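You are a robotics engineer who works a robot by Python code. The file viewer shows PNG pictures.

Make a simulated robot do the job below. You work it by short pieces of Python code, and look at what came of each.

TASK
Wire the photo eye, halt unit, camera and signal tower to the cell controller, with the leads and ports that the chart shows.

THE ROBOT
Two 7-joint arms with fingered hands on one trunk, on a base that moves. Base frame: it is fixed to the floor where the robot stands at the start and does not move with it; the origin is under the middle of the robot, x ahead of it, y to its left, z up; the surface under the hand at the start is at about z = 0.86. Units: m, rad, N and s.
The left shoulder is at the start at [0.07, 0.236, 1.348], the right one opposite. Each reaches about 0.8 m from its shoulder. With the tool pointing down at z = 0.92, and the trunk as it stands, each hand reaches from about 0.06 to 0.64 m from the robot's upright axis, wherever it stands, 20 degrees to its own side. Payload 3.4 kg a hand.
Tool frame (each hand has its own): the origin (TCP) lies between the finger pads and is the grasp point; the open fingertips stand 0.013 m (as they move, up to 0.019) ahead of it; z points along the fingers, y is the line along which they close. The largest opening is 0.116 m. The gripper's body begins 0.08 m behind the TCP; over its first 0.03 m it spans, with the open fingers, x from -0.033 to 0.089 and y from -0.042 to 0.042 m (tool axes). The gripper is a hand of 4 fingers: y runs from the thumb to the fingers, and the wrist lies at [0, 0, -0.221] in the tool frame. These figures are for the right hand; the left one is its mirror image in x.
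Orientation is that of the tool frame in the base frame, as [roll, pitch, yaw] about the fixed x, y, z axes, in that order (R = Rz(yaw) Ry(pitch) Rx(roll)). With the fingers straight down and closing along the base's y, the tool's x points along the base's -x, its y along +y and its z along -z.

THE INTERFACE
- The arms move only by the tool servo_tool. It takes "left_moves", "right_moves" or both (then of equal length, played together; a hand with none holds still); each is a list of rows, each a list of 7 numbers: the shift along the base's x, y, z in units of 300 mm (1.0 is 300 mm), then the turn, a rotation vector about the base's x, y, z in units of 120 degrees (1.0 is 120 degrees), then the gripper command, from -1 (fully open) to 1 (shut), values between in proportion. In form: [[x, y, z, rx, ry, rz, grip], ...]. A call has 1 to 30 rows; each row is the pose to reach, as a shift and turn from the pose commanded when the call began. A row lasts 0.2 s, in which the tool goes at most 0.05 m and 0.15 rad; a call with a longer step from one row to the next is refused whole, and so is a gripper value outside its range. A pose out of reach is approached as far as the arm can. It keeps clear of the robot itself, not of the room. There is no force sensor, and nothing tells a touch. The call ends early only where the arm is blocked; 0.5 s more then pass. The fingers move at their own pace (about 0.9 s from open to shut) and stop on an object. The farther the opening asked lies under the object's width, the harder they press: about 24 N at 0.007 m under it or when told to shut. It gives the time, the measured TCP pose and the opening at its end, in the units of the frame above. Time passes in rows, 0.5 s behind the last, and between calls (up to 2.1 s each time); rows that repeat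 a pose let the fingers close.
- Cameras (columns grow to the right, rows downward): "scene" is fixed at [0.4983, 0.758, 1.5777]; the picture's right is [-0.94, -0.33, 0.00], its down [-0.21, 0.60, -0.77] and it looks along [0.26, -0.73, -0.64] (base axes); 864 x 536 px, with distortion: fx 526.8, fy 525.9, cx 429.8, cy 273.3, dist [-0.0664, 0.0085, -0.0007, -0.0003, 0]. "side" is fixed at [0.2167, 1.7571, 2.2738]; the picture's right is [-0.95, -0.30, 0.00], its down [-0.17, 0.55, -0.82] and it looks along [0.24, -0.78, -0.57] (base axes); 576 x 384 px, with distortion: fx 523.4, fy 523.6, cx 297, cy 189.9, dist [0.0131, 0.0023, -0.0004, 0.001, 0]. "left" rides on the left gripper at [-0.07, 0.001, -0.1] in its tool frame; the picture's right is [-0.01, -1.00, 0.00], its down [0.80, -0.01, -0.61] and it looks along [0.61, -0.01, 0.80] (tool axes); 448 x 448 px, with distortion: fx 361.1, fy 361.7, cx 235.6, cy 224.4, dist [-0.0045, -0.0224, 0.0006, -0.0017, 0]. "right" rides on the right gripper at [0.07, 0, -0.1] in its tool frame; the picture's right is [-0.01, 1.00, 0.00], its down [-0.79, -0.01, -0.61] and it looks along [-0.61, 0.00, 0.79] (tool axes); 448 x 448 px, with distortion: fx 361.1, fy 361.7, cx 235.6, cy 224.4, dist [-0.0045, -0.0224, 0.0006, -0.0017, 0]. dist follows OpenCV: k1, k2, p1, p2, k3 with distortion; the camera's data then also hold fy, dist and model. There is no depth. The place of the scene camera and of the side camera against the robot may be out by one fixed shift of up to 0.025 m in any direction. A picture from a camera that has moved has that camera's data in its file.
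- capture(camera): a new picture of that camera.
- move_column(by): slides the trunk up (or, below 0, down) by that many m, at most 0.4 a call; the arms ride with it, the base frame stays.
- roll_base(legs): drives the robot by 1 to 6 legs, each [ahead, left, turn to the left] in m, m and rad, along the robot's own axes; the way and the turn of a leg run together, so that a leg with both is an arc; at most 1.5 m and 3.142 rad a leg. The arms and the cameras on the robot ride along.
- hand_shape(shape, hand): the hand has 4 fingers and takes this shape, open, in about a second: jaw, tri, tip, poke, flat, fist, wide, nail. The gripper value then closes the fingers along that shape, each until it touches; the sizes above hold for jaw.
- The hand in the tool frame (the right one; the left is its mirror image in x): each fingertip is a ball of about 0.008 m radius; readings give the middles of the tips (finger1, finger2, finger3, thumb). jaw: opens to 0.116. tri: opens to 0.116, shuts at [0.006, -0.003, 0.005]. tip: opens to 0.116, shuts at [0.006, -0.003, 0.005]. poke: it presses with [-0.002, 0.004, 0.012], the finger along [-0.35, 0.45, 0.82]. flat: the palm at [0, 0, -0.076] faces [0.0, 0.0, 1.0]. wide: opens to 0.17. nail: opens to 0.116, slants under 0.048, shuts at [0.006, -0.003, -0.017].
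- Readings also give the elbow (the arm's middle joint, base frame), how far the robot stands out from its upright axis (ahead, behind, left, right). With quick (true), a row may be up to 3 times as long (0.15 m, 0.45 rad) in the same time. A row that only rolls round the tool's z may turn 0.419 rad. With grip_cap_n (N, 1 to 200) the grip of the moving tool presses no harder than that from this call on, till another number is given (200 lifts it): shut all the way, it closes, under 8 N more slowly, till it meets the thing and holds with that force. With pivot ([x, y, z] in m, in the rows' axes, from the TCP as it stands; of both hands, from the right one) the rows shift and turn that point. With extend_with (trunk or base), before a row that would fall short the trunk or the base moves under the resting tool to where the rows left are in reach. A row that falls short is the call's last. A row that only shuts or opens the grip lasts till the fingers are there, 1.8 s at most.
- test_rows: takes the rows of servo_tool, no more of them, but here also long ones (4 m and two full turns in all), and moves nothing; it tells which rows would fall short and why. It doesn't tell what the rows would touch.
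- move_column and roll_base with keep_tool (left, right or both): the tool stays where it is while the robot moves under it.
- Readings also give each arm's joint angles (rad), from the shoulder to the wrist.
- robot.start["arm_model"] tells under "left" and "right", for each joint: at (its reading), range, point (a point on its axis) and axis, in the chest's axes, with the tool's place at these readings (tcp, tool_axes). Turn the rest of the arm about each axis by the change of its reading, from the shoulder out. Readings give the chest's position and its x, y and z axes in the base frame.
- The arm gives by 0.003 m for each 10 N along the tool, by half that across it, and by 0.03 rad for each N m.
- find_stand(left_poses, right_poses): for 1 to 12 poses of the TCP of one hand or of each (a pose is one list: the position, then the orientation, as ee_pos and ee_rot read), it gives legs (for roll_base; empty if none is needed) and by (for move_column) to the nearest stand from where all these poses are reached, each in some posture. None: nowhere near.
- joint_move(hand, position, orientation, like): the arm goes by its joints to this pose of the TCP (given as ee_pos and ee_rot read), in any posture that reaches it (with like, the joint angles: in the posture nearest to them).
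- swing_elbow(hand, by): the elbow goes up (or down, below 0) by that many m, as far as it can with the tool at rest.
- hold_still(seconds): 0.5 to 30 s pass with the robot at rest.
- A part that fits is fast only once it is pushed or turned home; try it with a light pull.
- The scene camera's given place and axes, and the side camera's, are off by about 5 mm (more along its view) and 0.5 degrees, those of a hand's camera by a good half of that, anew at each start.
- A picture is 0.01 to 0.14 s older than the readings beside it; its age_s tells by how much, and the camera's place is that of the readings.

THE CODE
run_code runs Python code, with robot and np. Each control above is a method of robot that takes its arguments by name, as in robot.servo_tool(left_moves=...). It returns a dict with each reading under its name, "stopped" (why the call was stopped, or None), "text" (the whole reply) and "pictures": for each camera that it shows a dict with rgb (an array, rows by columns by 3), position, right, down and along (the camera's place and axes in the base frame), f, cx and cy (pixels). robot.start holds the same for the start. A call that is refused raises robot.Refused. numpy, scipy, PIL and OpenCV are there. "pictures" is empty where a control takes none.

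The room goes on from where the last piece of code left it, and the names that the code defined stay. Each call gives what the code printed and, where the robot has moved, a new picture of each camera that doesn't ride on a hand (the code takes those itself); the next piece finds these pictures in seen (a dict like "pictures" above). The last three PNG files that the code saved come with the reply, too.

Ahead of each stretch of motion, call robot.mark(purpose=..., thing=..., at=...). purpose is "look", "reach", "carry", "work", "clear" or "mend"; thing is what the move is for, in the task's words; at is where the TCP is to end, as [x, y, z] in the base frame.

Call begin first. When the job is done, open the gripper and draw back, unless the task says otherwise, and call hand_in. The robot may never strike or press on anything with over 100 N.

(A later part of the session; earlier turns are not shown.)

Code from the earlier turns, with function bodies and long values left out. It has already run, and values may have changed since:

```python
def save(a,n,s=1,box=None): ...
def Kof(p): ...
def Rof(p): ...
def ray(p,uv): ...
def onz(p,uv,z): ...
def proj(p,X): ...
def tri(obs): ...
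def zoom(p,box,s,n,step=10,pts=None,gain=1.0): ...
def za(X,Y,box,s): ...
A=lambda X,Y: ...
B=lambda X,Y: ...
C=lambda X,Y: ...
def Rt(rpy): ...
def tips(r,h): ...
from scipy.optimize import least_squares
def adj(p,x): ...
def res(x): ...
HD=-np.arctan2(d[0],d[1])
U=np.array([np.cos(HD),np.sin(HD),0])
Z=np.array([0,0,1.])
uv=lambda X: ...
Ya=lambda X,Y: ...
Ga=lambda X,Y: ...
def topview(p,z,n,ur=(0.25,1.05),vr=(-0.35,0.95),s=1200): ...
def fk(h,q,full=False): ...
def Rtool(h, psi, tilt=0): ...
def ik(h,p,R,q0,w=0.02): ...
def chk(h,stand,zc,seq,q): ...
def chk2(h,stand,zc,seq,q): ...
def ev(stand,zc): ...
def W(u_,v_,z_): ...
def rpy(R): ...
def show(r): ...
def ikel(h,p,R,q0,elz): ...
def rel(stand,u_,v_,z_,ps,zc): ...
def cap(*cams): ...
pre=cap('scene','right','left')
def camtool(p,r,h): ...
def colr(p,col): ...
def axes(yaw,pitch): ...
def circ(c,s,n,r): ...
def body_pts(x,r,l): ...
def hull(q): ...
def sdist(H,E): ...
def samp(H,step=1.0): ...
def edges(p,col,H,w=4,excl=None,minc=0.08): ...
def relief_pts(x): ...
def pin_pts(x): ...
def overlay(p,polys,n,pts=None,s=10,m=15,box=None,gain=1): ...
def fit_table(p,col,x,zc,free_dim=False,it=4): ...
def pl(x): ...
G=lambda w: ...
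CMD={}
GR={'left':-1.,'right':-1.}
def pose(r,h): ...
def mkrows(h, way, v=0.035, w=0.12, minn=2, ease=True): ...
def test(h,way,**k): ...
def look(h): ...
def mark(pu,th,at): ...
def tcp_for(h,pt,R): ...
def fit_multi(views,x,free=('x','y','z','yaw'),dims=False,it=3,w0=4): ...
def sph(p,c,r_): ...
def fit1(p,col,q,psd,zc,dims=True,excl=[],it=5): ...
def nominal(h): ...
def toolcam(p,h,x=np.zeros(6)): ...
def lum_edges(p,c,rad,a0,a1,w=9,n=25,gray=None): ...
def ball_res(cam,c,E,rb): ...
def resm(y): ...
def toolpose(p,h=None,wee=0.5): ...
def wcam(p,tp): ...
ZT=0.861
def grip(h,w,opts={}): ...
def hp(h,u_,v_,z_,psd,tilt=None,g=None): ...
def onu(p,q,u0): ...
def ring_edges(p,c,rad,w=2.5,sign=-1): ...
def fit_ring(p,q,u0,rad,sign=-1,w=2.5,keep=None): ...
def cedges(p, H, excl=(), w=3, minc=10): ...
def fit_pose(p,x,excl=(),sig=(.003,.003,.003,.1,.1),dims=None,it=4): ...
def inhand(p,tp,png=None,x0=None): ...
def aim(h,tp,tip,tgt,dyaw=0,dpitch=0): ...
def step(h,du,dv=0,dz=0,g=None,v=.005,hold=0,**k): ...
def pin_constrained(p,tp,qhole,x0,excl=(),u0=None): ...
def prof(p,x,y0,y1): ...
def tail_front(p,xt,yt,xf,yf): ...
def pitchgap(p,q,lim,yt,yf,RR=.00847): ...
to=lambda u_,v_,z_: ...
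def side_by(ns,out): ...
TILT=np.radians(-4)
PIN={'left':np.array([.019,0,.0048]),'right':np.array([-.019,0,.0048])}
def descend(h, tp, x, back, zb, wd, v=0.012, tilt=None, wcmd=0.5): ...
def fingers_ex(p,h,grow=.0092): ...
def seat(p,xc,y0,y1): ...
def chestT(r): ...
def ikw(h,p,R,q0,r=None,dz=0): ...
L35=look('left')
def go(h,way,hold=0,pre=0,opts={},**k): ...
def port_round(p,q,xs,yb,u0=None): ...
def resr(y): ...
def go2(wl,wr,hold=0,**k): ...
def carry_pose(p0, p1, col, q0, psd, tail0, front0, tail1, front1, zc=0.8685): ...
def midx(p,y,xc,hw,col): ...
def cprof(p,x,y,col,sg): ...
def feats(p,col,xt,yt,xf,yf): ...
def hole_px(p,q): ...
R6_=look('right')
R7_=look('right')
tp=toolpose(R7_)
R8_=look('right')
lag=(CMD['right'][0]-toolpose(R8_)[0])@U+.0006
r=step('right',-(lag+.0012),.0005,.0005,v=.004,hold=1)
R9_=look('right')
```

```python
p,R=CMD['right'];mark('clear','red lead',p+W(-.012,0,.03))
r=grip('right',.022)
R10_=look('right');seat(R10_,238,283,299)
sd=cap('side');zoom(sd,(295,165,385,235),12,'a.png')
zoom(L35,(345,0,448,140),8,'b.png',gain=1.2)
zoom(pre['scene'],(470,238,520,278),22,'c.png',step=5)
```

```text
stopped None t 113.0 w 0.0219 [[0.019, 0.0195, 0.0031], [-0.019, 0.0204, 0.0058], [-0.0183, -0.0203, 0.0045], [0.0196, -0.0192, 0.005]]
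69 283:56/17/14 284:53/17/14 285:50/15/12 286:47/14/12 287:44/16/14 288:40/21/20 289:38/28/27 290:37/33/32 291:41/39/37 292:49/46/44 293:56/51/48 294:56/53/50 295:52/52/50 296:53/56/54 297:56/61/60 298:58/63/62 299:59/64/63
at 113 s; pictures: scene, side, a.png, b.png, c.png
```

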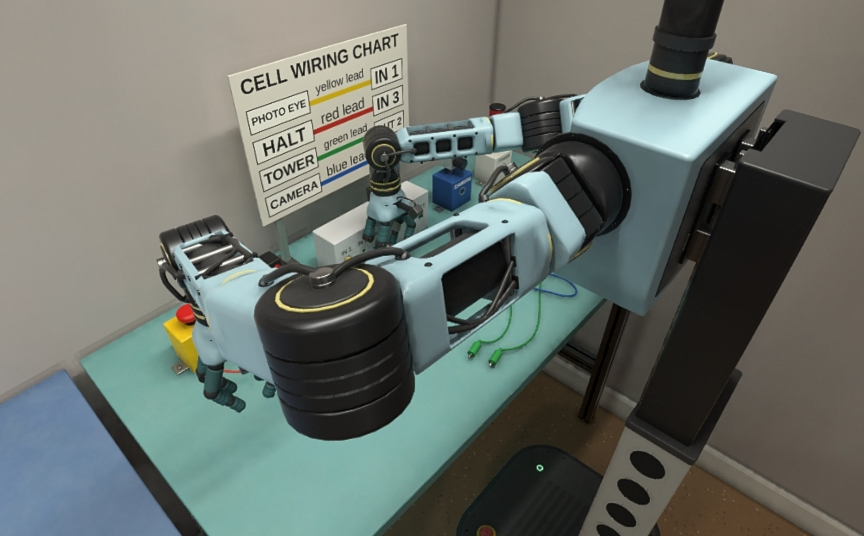

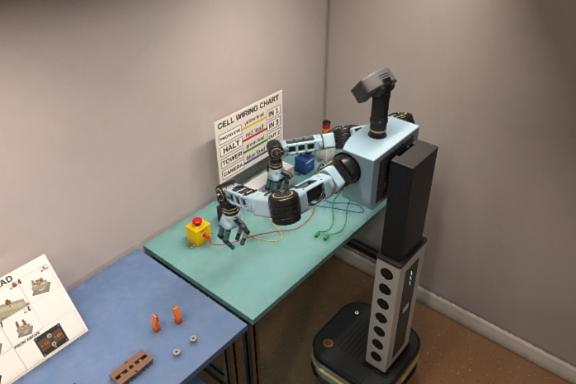

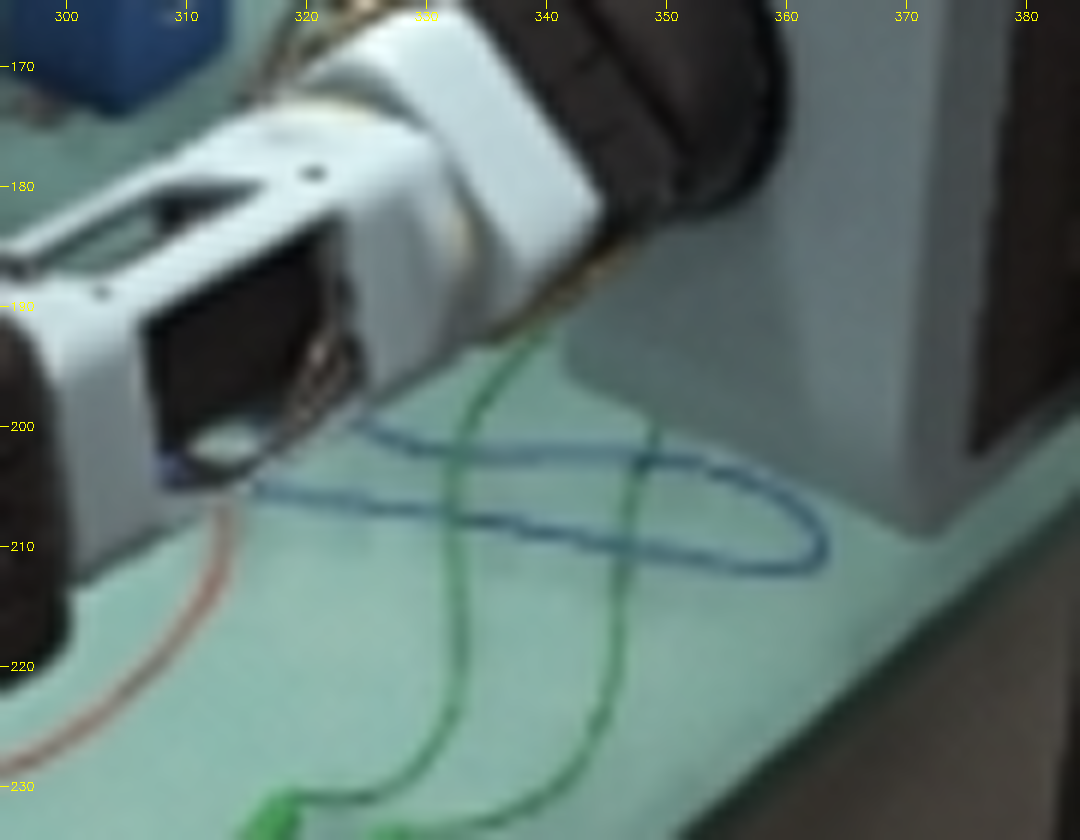

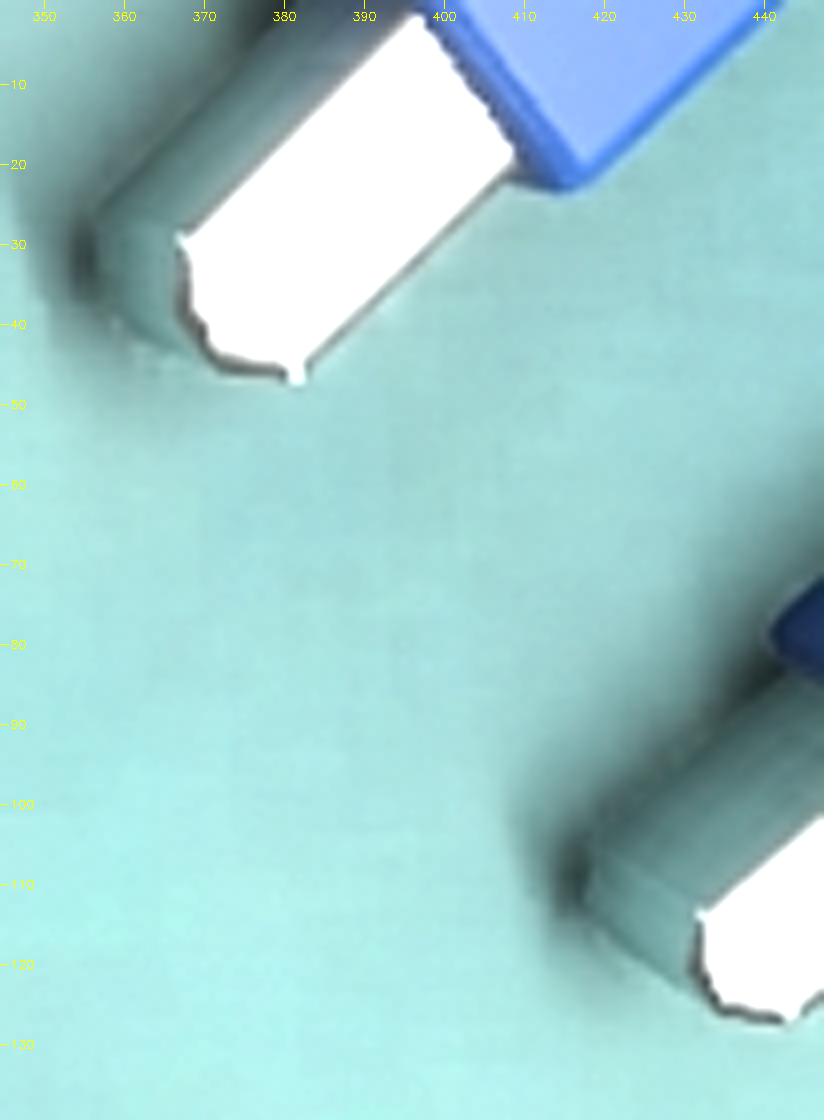

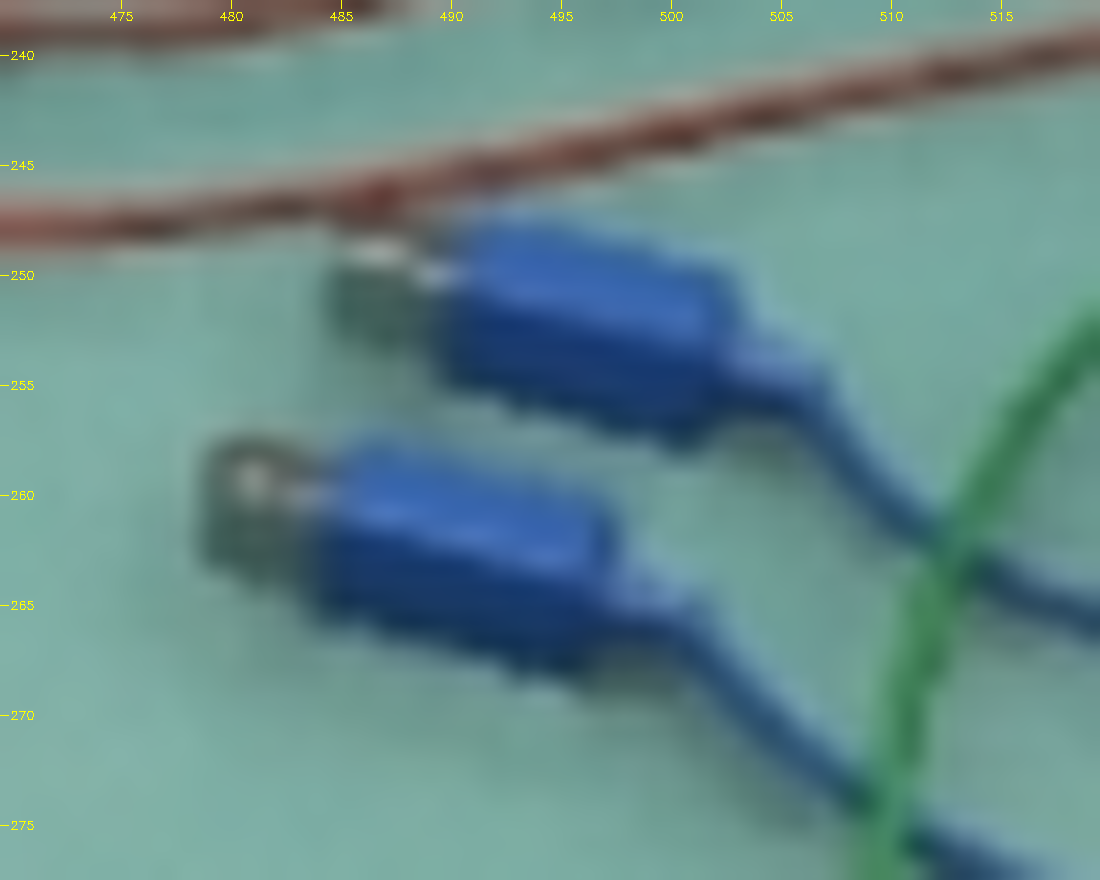

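```python
p,R=CMD['right']
way=[(p+W(-.008,0,.025),R,None),hp('right',.76,.25,.965,12),hp('right',.675,.175,.965,25)]
test('right',way);mark('reach','blue lead',way[-1][0])
r=go('right',way,hold=1)
R11_=look('right');save(R11_['rgb'],'a.png',2)
```

```text
8 every row is in reach
right fingertips at the last pose, as now bent (base frame): [[0.653, -0.077, 0.968], [0.69, -0.075, 0.964], [0.692, -0.115, 0.964], [0.654, -0.115, 0.967]]
rows 9 stopped None t 115.2 tcp uv [0.6579 0.1673 0.9722] err mm [-0.2  0.1  1.1] rot err [-0.001  0.002  0.001] w 0.0218 q [0.958, 0.635, -1.26, 2.119, -1.967, 1.787, 2.519] chest z 1.281
at 115 s; pictures: scene, side, a.png
```

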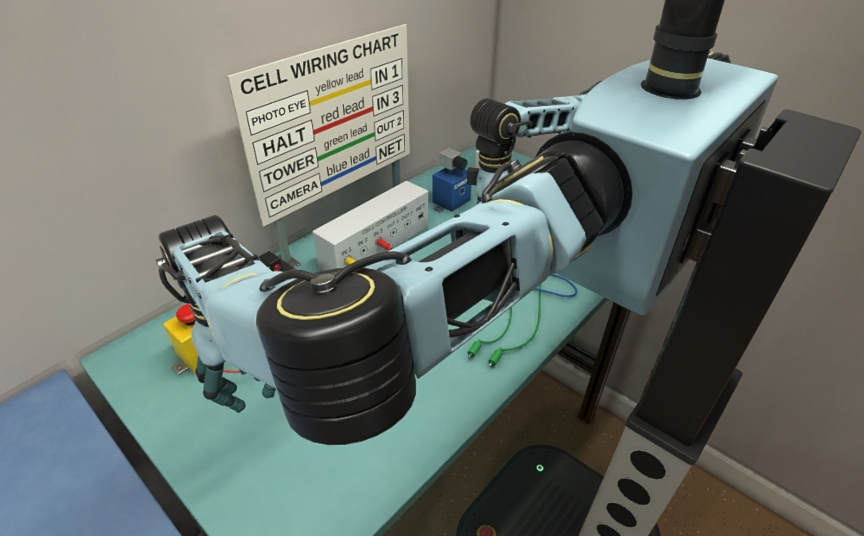

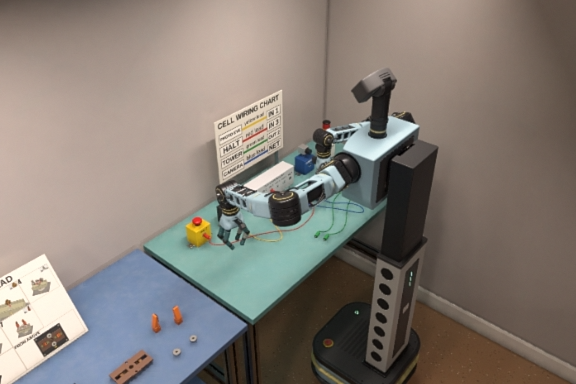

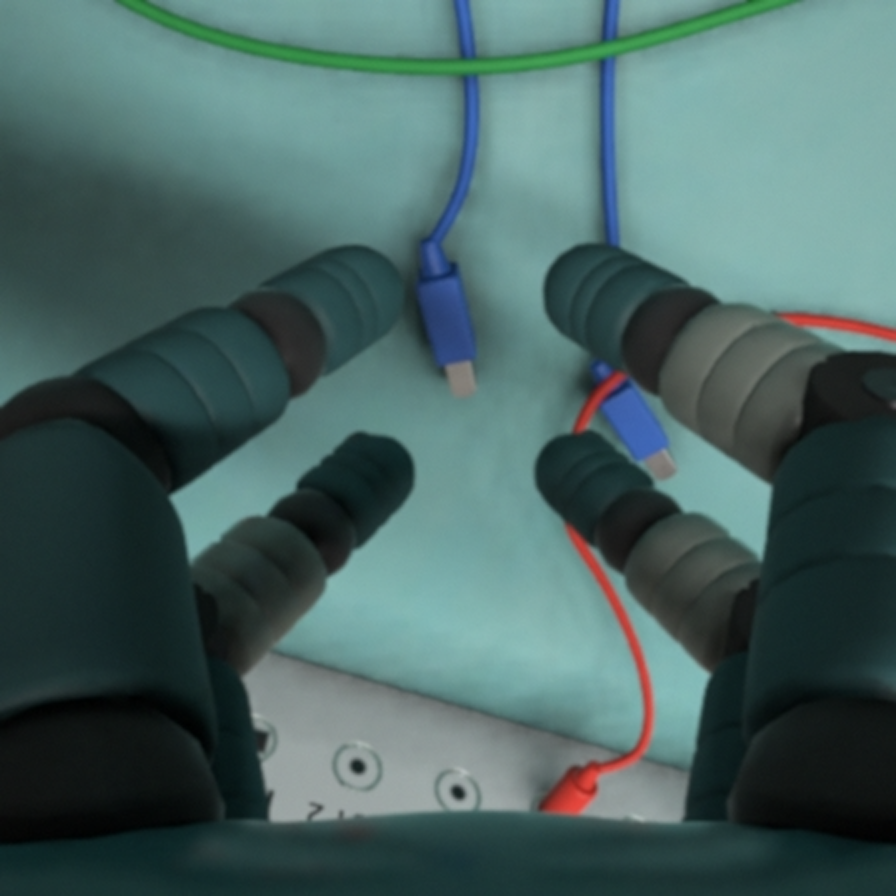

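```python
zoom(R11_,(195,105,355,255),8,'a.png',gain=1.25,step=5)
tp=toolpose(R11_);w=wcam(R11_,tp);print(uv(tp[0]),uv(CMD['right'][0]))
topview(w,.870,'b.png',ur=(.58,.87),vr=(.10,.36),s=3500)
wl=wcam(L35,toolpose(L35))
for z in(.8755,.872):
    a=[onz(wl,q,z) for q in[(367.3,29.5),(381.8,46.5),(408.5,19),(396.5,1.5),(369.5,41),(372,45)]];print(z,np.linalg.norm(a[0]-a[1]),np.linalg.norm(a[1]-a[2]),np.linalg.norm(a[2]-a[3]),[uv(q) for q in a])
top=onz(wl,(367.3,29.5),.8755);print('edge down',proj(wl,[top-Z*d for d in(.008,.010,.012,.014)]))
```

```text
[0.6585 0.1664 0.9719] [0.6581 0.1671 0.9711]
0.8755 0.0075268766701978565 0.010554248257388035 0.006819552545454598 [array([0.7038, 0.124 , 0.8755]), array([0.7011, 0.1311, 0.8755]), array([0.6913, 0.1273, 0.8755]), array([0.6934, 0.1208, 0.8755]), array([0.7042, 0.1276, 0.8755]), array([0.7038, 0.1291, 0.8755])]
0.872 0.007731338160427756 0.010840945837475378 0.007004800150436047 [array([0.7029, 0.1249, 0.872 ]), array([0.7002, 0.1321, 0.872 ]), array([0.6901, 0.1282, 0.872 ]), array([0.6922, 0.1215, 0.872 ]), array([0.7033, 0.1285, 0.872 ]), array([0.703 , 0.1301, 0.872 ])]
edge down [[359.8423  27.0966]
 [358.1039  26.5373]
 [356.412   25.9933]
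 [354.7646  25.4639]]
at 115 s; pictures: a.png, b.png
```

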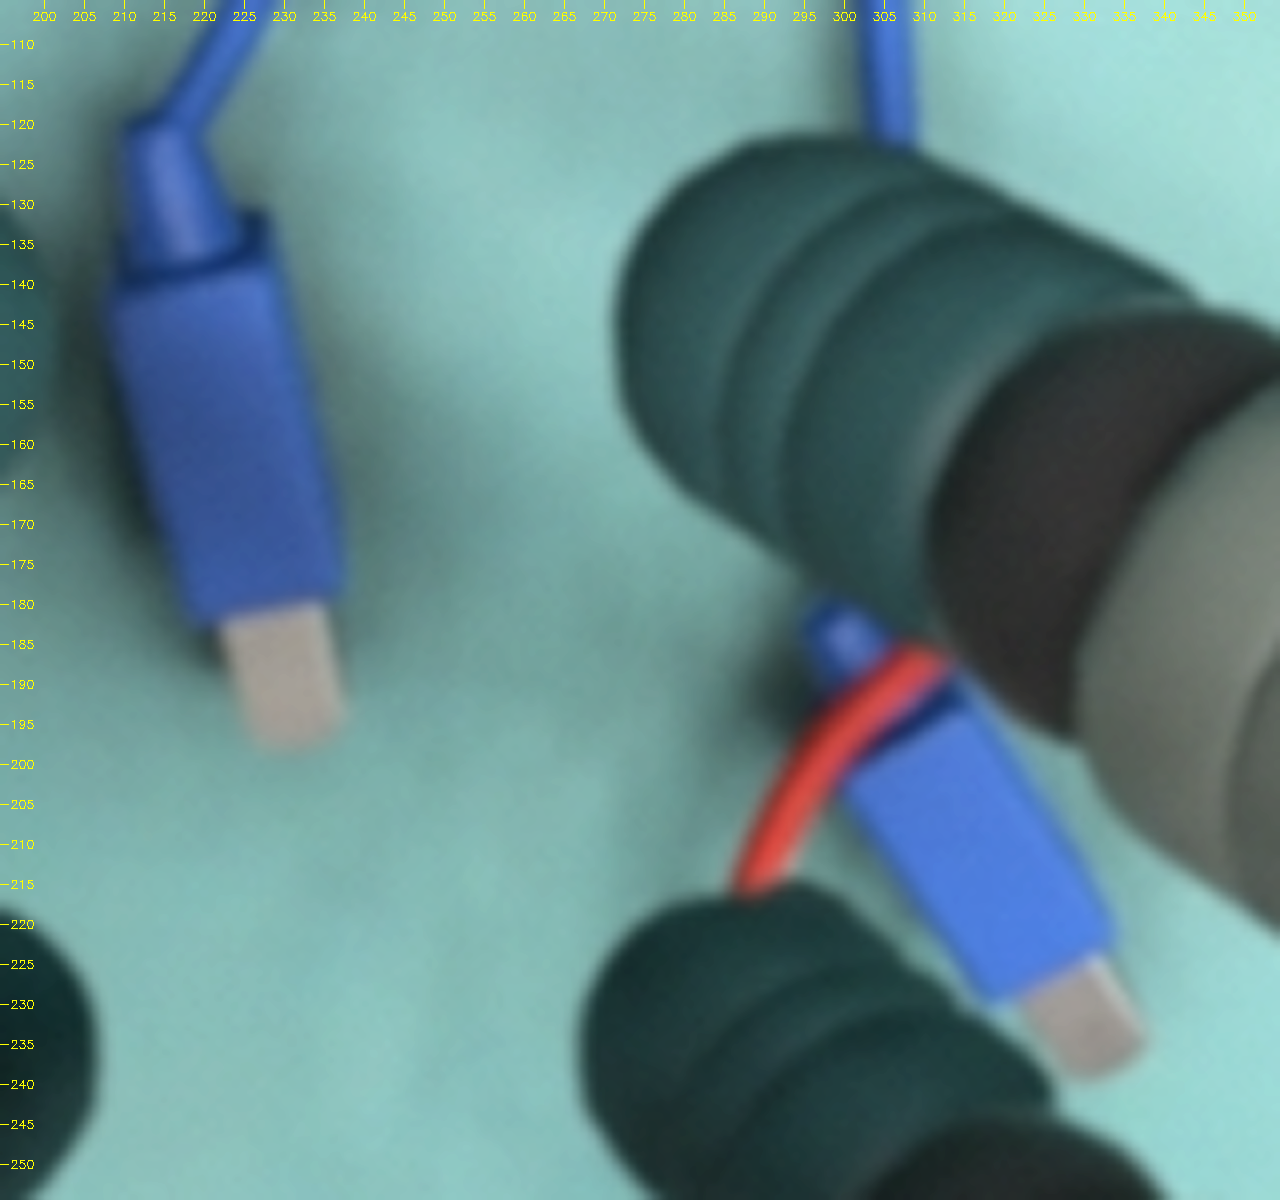

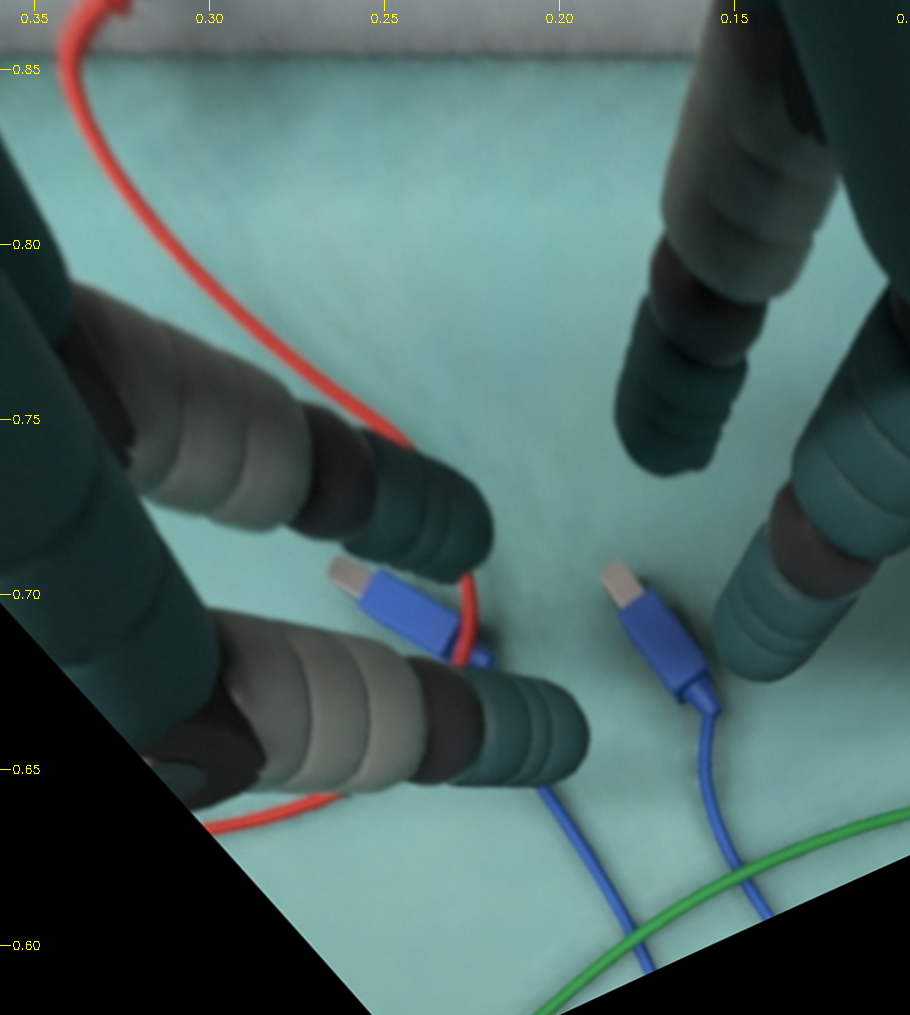

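```python
def boxpts(c,yaw,L_,W_,H_,pitch=0,roll=0):
    f,s,n=axes(yaw,pitch);s,n=s*np.cos(roll)+n*np.sin(roll),n*np.cos(roll)-s*np.sin(roll)
    return np.array([c+f*a*L_/2+s*b*W_/2+n*d*H_/2 for a in(-1,1) for b in(-1,1) for d in(-1,1)])
# index: 0 rear right low,1 rear right top,2 rear left low,3 rear left top,4 front right low,5 front right top,6,7 front left
ob={1:(208.0,141.0),3:(229,137.5),7:(238.2,178),5:(218.3,183),2:(228.3,131)}
def f_(y):
    B_=boxpts(W(y[0],y[1],ZT+y[5]/2),y[2]+HD,*y[3:6]);q=proj(w,B_);return np.concatenate([q[k]-v for k,v in ob.items()]+[[(y[5]-.016)/.002]])
s=least_squares(f_,[.684,.17,.6,.028,.012,.016],x_scale=[.001,.001,.03,.001,.001,.001]);print(s.x,np.degrees(s.x[2]),s.fun.round(1));b1=s.x.copy()
ob={1:(299.5,201),3:(315.5,192),7:(334,221.5),5:(318,231)}
def f_(y):
    B_=boxpts(W(y[0],y[1],ZT+b1[5]/2),y[2]+HD,*y[3:5],b1[5]);q=proj(w,B_);return np.concatenate([q[k]-v for k,v in ob.items()])
s=least_squares(f_,[.69,.24,1.0,.028,.012],x_scale=[.001,.001,.03,.001,.001]);print(s.x,np.degrees(s.x[2]),s.fun.round(1));b2=s.x.copy()
zt_=ZT+b1[5]/2+.006;print('nose',[uv(onz(w,q,zt_)) for q in[(222,181.8),(234.7,179.5),(237.7,194),(225.3,196.5),(231.5,198.5)]])
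print('tail',uv(onz(w,(214.5,120),ZT+.008)),uv(onz(w,(225.5,105),ZT+.005)),uv(onz(w,(234,80),ZT+.003)))
```

```text
[0.6854 0.1703 0.6303 0.0269 0.0124 0.0136] 36.1157363878752 [-0.1  0.8 -0.4  0.1 -0.3  0.7  0.2 -0.7  0.6 -1.  -1.2]
[0.693  0.2407 1.0124 0.0274 0.012 ] 58.00716860952338 [-0.4  0.1  0.2  0.   0.1  0.6  0.1 -0.7]
nose [array([0.699 , 0.1752, 0.8738]), array([0.6943, 0.1818, 0.8738]), array([0.7029, 0.1878, 0.8738]), array([0.7078, 0.1812, 0.8738]), array([0.7075, 0.1855, 0.8738])]
tail [0.6664 0.1563 0.869 ] [0.6566 0.159  0.866 ] [0.6424 0.158  0.864 ]
at 115 s; pictures: none, as the robot has not moved
```

```python
ZC=.8695-.0078   # table as the fingertips meet it
yawb=b1[2]+HD;fb,sb,_=axes(yawb,0);cb=W(b1[0]-.0003,b1[1]-.0002,0)
Rb=Rtool('right',yawb,TILT);off=CMD['right'][0]-tp[0]
def bp(lat,h,back=.004,g=None):
    pt=cb-fb*back+sb*lat+Z*(ZC+h);return (tcp_for('right',pt,Rb)+off,Rb,g)
way=[bp(-.0035,.035,g=G(.026)),bp(-.0035,.0135,g=G(.026))]
mark('reach','blue lead',way[-1][0])
r=go('right',way,v=.02,hold=1);print(r['right_fingertips'])
R12_=look('right');tp=toolpose(R12_);print(uv(tp[0]),uv(CMD['right'][0]),'ball',uv(tp[0]+tp[1]@PIN['right']));zoom(R12_,(170,130,320,310),6,'a.png',gain=1.5)
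```

```text
rows 7 stopped None t 116.9 tcp uv [0.668  0.154  0.8803] err mm [-0.6 -0.7 -0.2] rot err [-0.001  0.006  0.002] w 0.025 q [0.864, 0.646, -1.396, 1.948, -2.138, 1.585, 2.21] chest z 1.281
[[0.0186, 0.0218, 0.0042], [-0.0192, 0.0196, 0.005], [-0.0187, -0.021, 0.0052], [0.0187, -0.0211, 0.0051]]
[0.6684 0.1535 0.88  ] [0.6685 0.1546 0.8805] ball [0.6833 0.1645 0.8738]
at 117 s; pictures: scene, side, a.png
```

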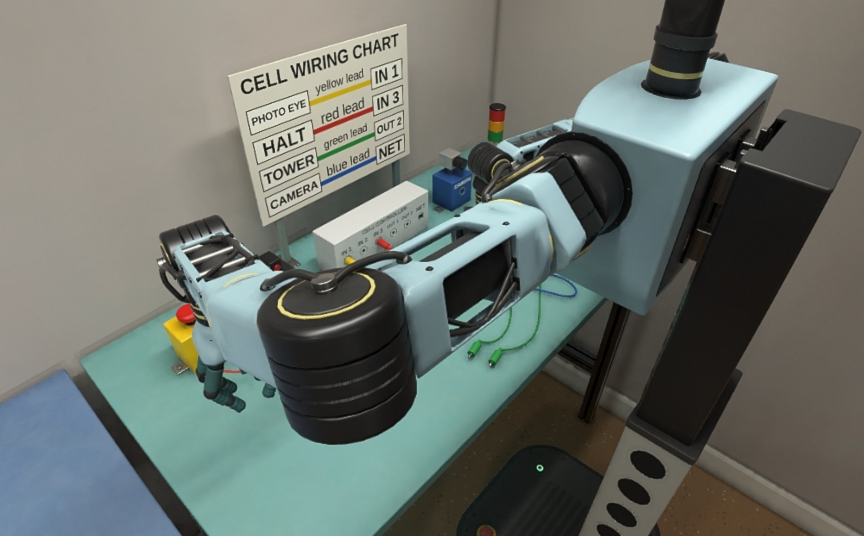

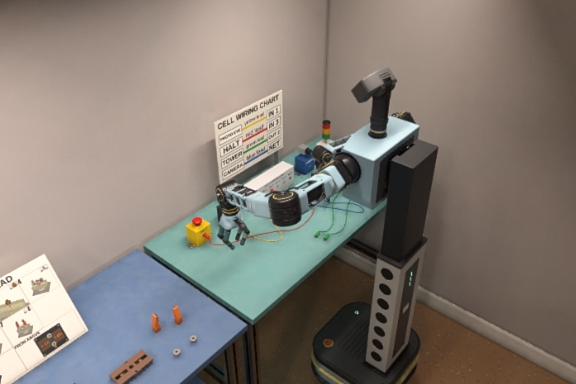

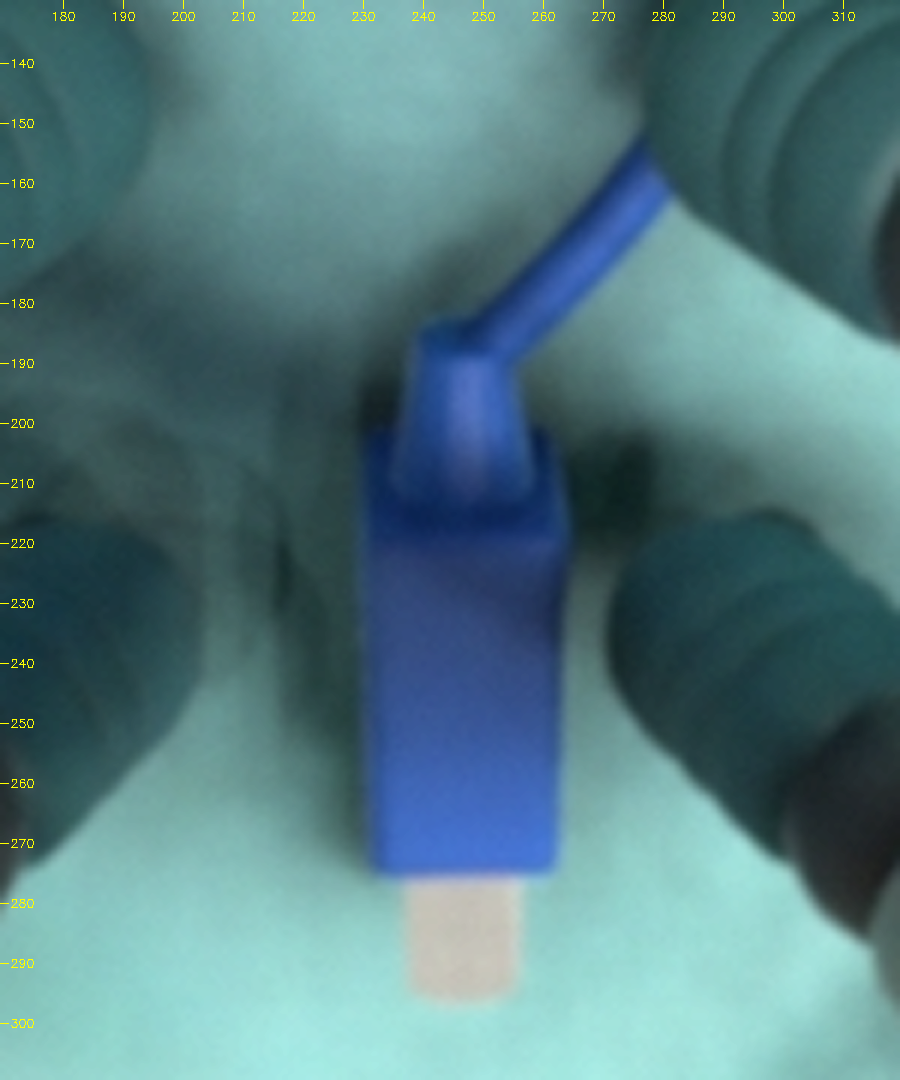

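```python
import inspect
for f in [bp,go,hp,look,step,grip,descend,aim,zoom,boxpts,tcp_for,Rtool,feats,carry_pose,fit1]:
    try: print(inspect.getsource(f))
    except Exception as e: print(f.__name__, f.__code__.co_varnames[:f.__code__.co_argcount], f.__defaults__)
print(b1,b2,CMD,GR,PIN)
p=cap('right'); save(p['rgb'],'a_right',2)
s=cap('scene'); save(s['rgb'],'a_scene',1.5)
```

```text
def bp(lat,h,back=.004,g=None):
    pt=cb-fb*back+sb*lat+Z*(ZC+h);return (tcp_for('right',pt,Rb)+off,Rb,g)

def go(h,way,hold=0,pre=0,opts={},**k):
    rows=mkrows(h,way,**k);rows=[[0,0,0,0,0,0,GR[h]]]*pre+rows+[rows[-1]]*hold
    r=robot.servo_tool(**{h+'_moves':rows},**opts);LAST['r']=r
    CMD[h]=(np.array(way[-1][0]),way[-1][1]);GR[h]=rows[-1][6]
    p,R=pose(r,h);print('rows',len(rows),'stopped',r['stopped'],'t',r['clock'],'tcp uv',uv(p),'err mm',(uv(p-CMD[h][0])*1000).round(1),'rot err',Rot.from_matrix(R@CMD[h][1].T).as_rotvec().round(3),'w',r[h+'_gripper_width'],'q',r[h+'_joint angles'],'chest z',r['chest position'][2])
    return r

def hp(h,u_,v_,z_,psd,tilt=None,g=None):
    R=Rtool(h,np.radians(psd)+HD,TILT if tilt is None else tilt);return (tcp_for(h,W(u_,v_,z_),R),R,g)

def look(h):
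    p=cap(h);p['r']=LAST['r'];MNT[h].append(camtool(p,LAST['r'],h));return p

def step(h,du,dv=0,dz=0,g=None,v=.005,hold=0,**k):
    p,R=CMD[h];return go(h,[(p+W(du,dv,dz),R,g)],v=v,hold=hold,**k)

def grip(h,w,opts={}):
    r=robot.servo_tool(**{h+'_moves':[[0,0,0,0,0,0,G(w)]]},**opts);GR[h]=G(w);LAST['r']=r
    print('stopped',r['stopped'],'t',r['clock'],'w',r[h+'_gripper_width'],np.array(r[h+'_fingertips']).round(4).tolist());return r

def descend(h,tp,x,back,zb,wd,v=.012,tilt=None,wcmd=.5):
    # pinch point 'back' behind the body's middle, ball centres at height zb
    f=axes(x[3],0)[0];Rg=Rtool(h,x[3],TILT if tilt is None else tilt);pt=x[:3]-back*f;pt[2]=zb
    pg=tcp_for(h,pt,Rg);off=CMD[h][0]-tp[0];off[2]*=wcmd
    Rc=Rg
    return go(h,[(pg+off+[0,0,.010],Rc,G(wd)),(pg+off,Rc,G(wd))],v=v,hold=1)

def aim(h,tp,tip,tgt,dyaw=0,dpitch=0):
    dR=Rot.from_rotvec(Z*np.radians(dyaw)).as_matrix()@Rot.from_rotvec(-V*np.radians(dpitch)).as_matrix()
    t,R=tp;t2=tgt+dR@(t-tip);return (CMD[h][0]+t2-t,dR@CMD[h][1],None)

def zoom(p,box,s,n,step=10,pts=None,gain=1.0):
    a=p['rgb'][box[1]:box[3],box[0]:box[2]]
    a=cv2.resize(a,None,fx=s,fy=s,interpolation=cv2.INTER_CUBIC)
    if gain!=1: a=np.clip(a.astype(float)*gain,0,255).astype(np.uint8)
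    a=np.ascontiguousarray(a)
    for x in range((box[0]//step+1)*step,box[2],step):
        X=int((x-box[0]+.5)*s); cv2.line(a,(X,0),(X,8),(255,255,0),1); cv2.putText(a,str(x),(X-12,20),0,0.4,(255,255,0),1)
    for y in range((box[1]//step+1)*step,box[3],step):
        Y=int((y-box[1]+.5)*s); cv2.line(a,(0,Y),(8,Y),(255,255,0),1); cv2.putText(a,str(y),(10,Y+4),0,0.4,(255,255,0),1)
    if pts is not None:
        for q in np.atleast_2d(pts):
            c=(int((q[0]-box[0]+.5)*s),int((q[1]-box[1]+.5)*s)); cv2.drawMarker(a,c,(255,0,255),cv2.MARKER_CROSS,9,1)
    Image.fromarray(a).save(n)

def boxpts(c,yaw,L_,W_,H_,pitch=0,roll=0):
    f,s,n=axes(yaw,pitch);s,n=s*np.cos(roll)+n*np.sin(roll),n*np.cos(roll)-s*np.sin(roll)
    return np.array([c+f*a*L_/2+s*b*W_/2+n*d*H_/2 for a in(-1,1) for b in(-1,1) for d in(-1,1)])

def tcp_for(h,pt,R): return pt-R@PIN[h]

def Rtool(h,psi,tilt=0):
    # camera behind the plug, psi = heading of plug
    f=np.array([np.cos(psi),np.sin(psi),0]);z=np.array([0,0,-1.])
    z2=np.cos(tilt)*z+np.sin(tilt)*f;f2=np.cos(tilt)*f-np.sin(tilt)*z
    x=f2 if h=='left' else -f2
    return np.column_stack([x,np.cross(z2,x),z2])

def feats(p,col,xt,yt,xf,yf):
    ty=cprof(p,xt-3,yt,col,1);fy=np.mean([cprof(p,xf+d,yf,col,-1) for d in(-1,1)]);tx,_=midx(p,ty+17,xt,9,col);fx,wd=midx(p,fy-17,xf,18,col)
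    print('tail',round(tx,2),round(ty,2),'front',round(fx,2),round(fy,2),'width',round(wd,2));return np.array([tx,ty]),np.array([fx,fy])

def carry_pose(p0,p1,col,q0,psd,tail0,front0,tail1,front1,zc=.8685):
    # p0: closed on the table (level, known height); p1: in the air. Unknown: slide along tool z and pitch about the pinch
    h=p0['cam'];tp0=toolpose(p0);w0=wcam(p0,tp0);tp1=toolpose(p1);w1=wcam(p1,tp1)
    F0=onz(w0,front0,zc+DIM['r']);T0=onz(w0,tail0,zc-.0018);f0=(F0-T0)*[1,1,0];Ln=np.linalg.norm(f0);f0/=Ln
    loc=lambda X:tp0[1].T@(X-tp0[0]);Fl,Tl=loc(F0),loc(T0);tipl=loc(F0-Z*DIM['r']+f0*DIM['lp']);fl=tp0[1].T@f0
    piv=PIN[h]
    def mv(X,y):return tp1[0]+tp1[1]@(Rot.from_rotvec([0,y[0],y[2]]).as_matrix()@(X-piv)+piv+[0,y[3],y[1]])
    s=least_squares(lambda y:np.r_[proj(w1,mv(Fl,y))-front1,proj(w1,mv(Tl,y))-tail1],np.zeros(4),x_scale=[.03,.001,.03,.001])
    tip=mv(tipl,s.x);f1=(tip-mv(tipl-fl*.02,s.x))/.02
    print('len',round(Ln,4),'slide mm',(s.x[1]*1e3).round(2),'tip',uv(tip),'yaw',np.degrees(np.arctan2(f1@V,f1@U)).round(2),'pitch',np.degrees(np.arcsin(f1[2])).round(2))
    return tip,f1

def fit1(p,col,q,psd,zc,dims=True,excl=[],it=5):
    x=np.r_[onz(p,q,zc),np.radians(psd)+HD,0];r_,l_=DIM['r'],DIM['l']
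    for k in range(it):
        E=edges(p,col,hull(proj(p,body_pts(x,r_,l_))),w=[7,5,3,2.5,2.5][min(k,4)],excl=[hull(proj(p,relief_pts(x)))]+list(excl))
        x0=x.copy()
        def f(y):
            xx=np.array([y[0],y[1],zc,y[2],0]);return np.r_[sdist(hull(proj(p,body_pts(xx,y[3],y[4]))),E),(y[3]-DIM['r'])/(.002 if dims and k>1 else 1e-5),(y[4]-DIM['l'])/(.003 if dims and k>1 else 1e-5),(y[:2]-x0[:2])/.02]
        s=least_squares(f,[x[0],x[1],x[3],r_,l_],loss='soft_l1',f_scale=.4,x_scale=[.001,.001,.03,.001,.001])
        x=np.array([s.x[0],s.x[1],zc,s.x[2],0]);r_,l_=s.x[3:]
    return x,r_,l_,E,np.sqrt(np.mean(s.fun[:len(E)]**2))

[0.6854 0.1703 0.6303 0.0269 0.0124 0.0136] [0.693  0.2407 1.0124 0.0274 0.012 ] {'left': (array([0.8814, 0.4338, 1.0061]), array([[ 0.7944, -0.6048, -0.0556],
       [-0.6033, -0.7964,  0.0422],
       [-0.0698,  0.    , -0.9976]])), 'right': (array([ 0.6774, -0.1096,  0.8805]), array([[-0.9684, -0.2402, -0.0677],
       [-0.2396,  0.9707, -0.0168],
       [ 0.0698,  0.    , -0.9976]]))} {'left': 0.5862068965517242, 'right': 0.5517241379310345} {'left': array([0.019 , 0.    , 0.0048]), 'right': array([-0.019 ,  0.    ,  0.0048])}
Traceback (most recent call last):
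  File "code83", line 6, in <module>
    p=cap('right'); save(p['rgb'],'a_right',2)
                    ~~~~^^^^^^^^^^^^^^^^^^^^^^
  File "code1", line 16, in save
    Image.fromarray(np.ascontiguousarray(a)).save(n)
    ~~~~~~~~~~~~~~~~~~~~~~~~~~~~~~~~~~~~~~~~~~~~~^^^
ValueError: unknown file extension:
at 117 s; pictures: none, as the robot has not moved
```

```python
p=cap('right'); save(p['rgb'],'a_right.png',2)
s=cap('scene'); save(s['rgb'],'a_scene.png',1.5)
zoom(p,(170,130,350,320),5,'a_z.png')
print(uv(cb),uv(fb),uv(sb),off)
```

```text
[0.6851 0.1701 0.    ] [0.8078 0.5894 0.    ] [-0.5894  0.8078  0.    ] [-0.      0.0008 -0.0008]
at 117 s; pictures: a_right.png, a_scene.png, a_z.png
```

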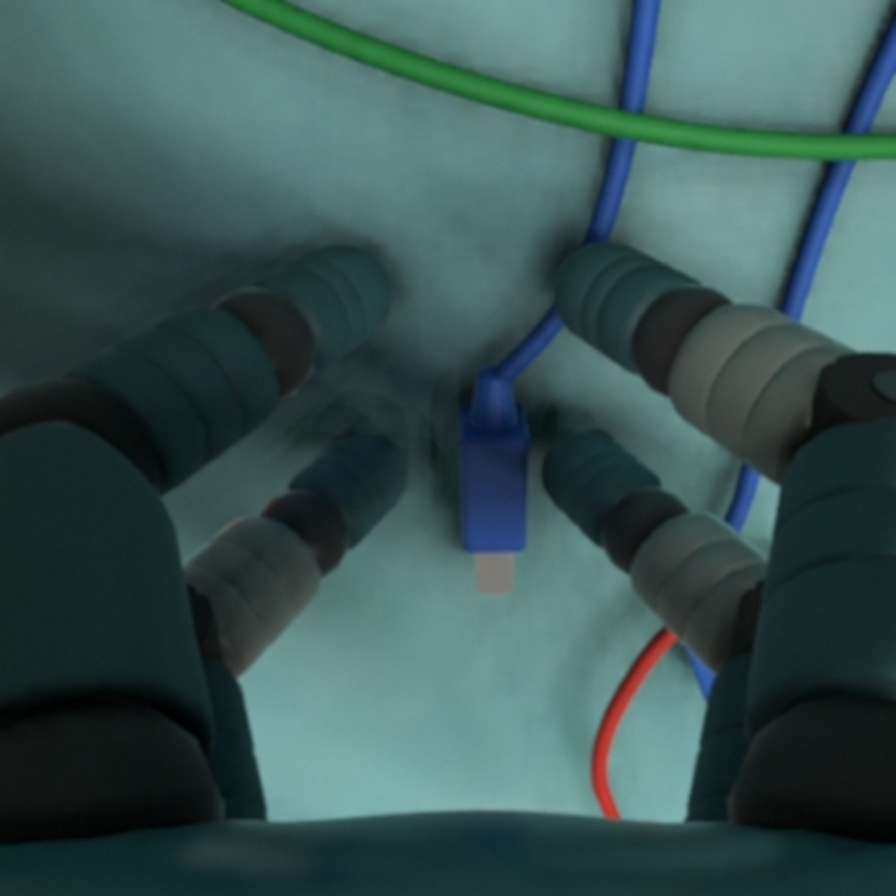

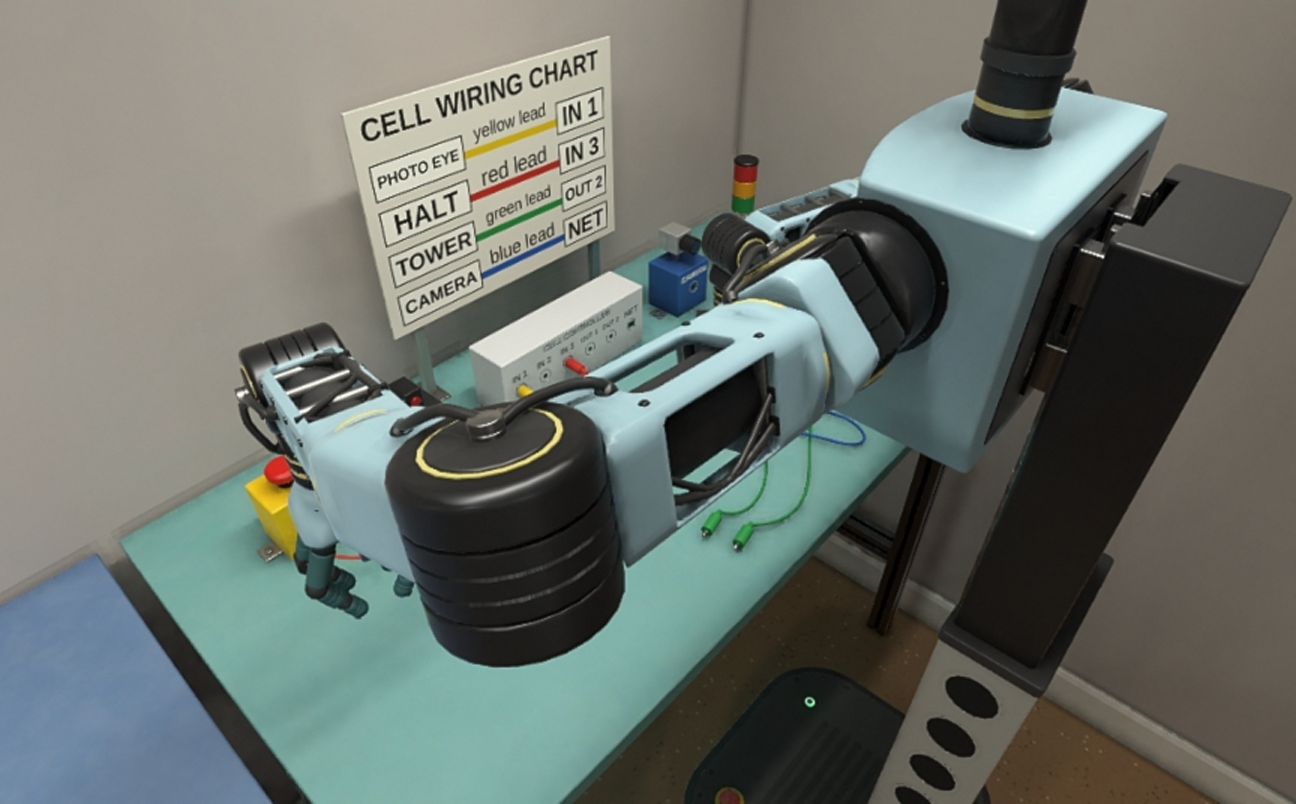

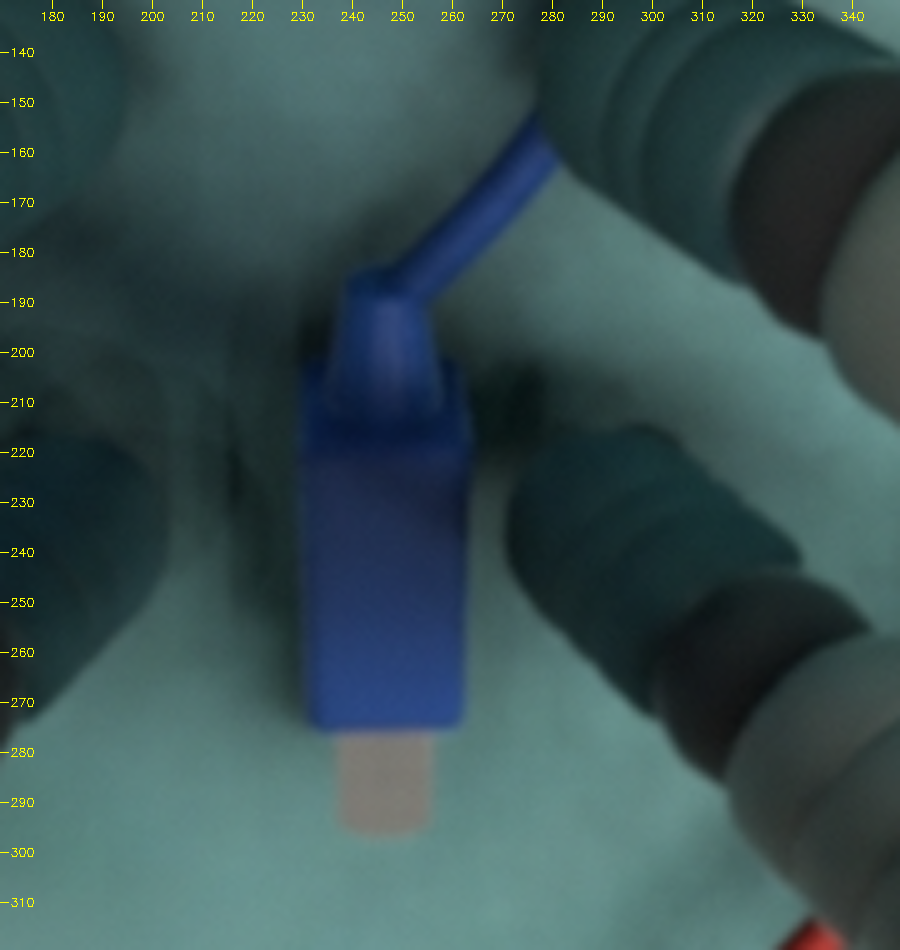

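```python
way=[bp(-.0062,.0150),bp(-.0102,.0185),bp(-.0142,.0208),bp(-.0182,.0222),bp(-.0232,.0230)]
mark('work','blue lead plug (tip it flat)',way[-1][0])
r=go('right',way,v=.005,hold=1)
R13=look('right');zoom(R13,(170,130,350,320),5,'a_z.png');save(R13['rgb'],'a_right.png',2)
print(uv(np.array(r['right_fingertips'][0])), [uv(np.array(a)) for a in r['right_fingertips']])
```

```text
rows 7 stopped None t 118.6 tcp uv [0.6803 0.1369 0.8898] err mm [ 0.1 -1.9 -0.2] rot err [ 0.003  0.007 -0.   ] w 0.025 q [0.881, 0.691, -1.37, 1.953, -2.105, 1.587, 2.166] chest z 1.281
[0.009  0.0272 0.0042] [array([0.009 , 0.0272, 0.0042]), array([-0.0251,  0.0121,  0.0048]), array([-0.0094, -0.0265,  0.0052]), array([ 0.0253, -0.0125,  0.0051])]
at 119 s; pictures: scene, side, a_z.png, a_right.png
```

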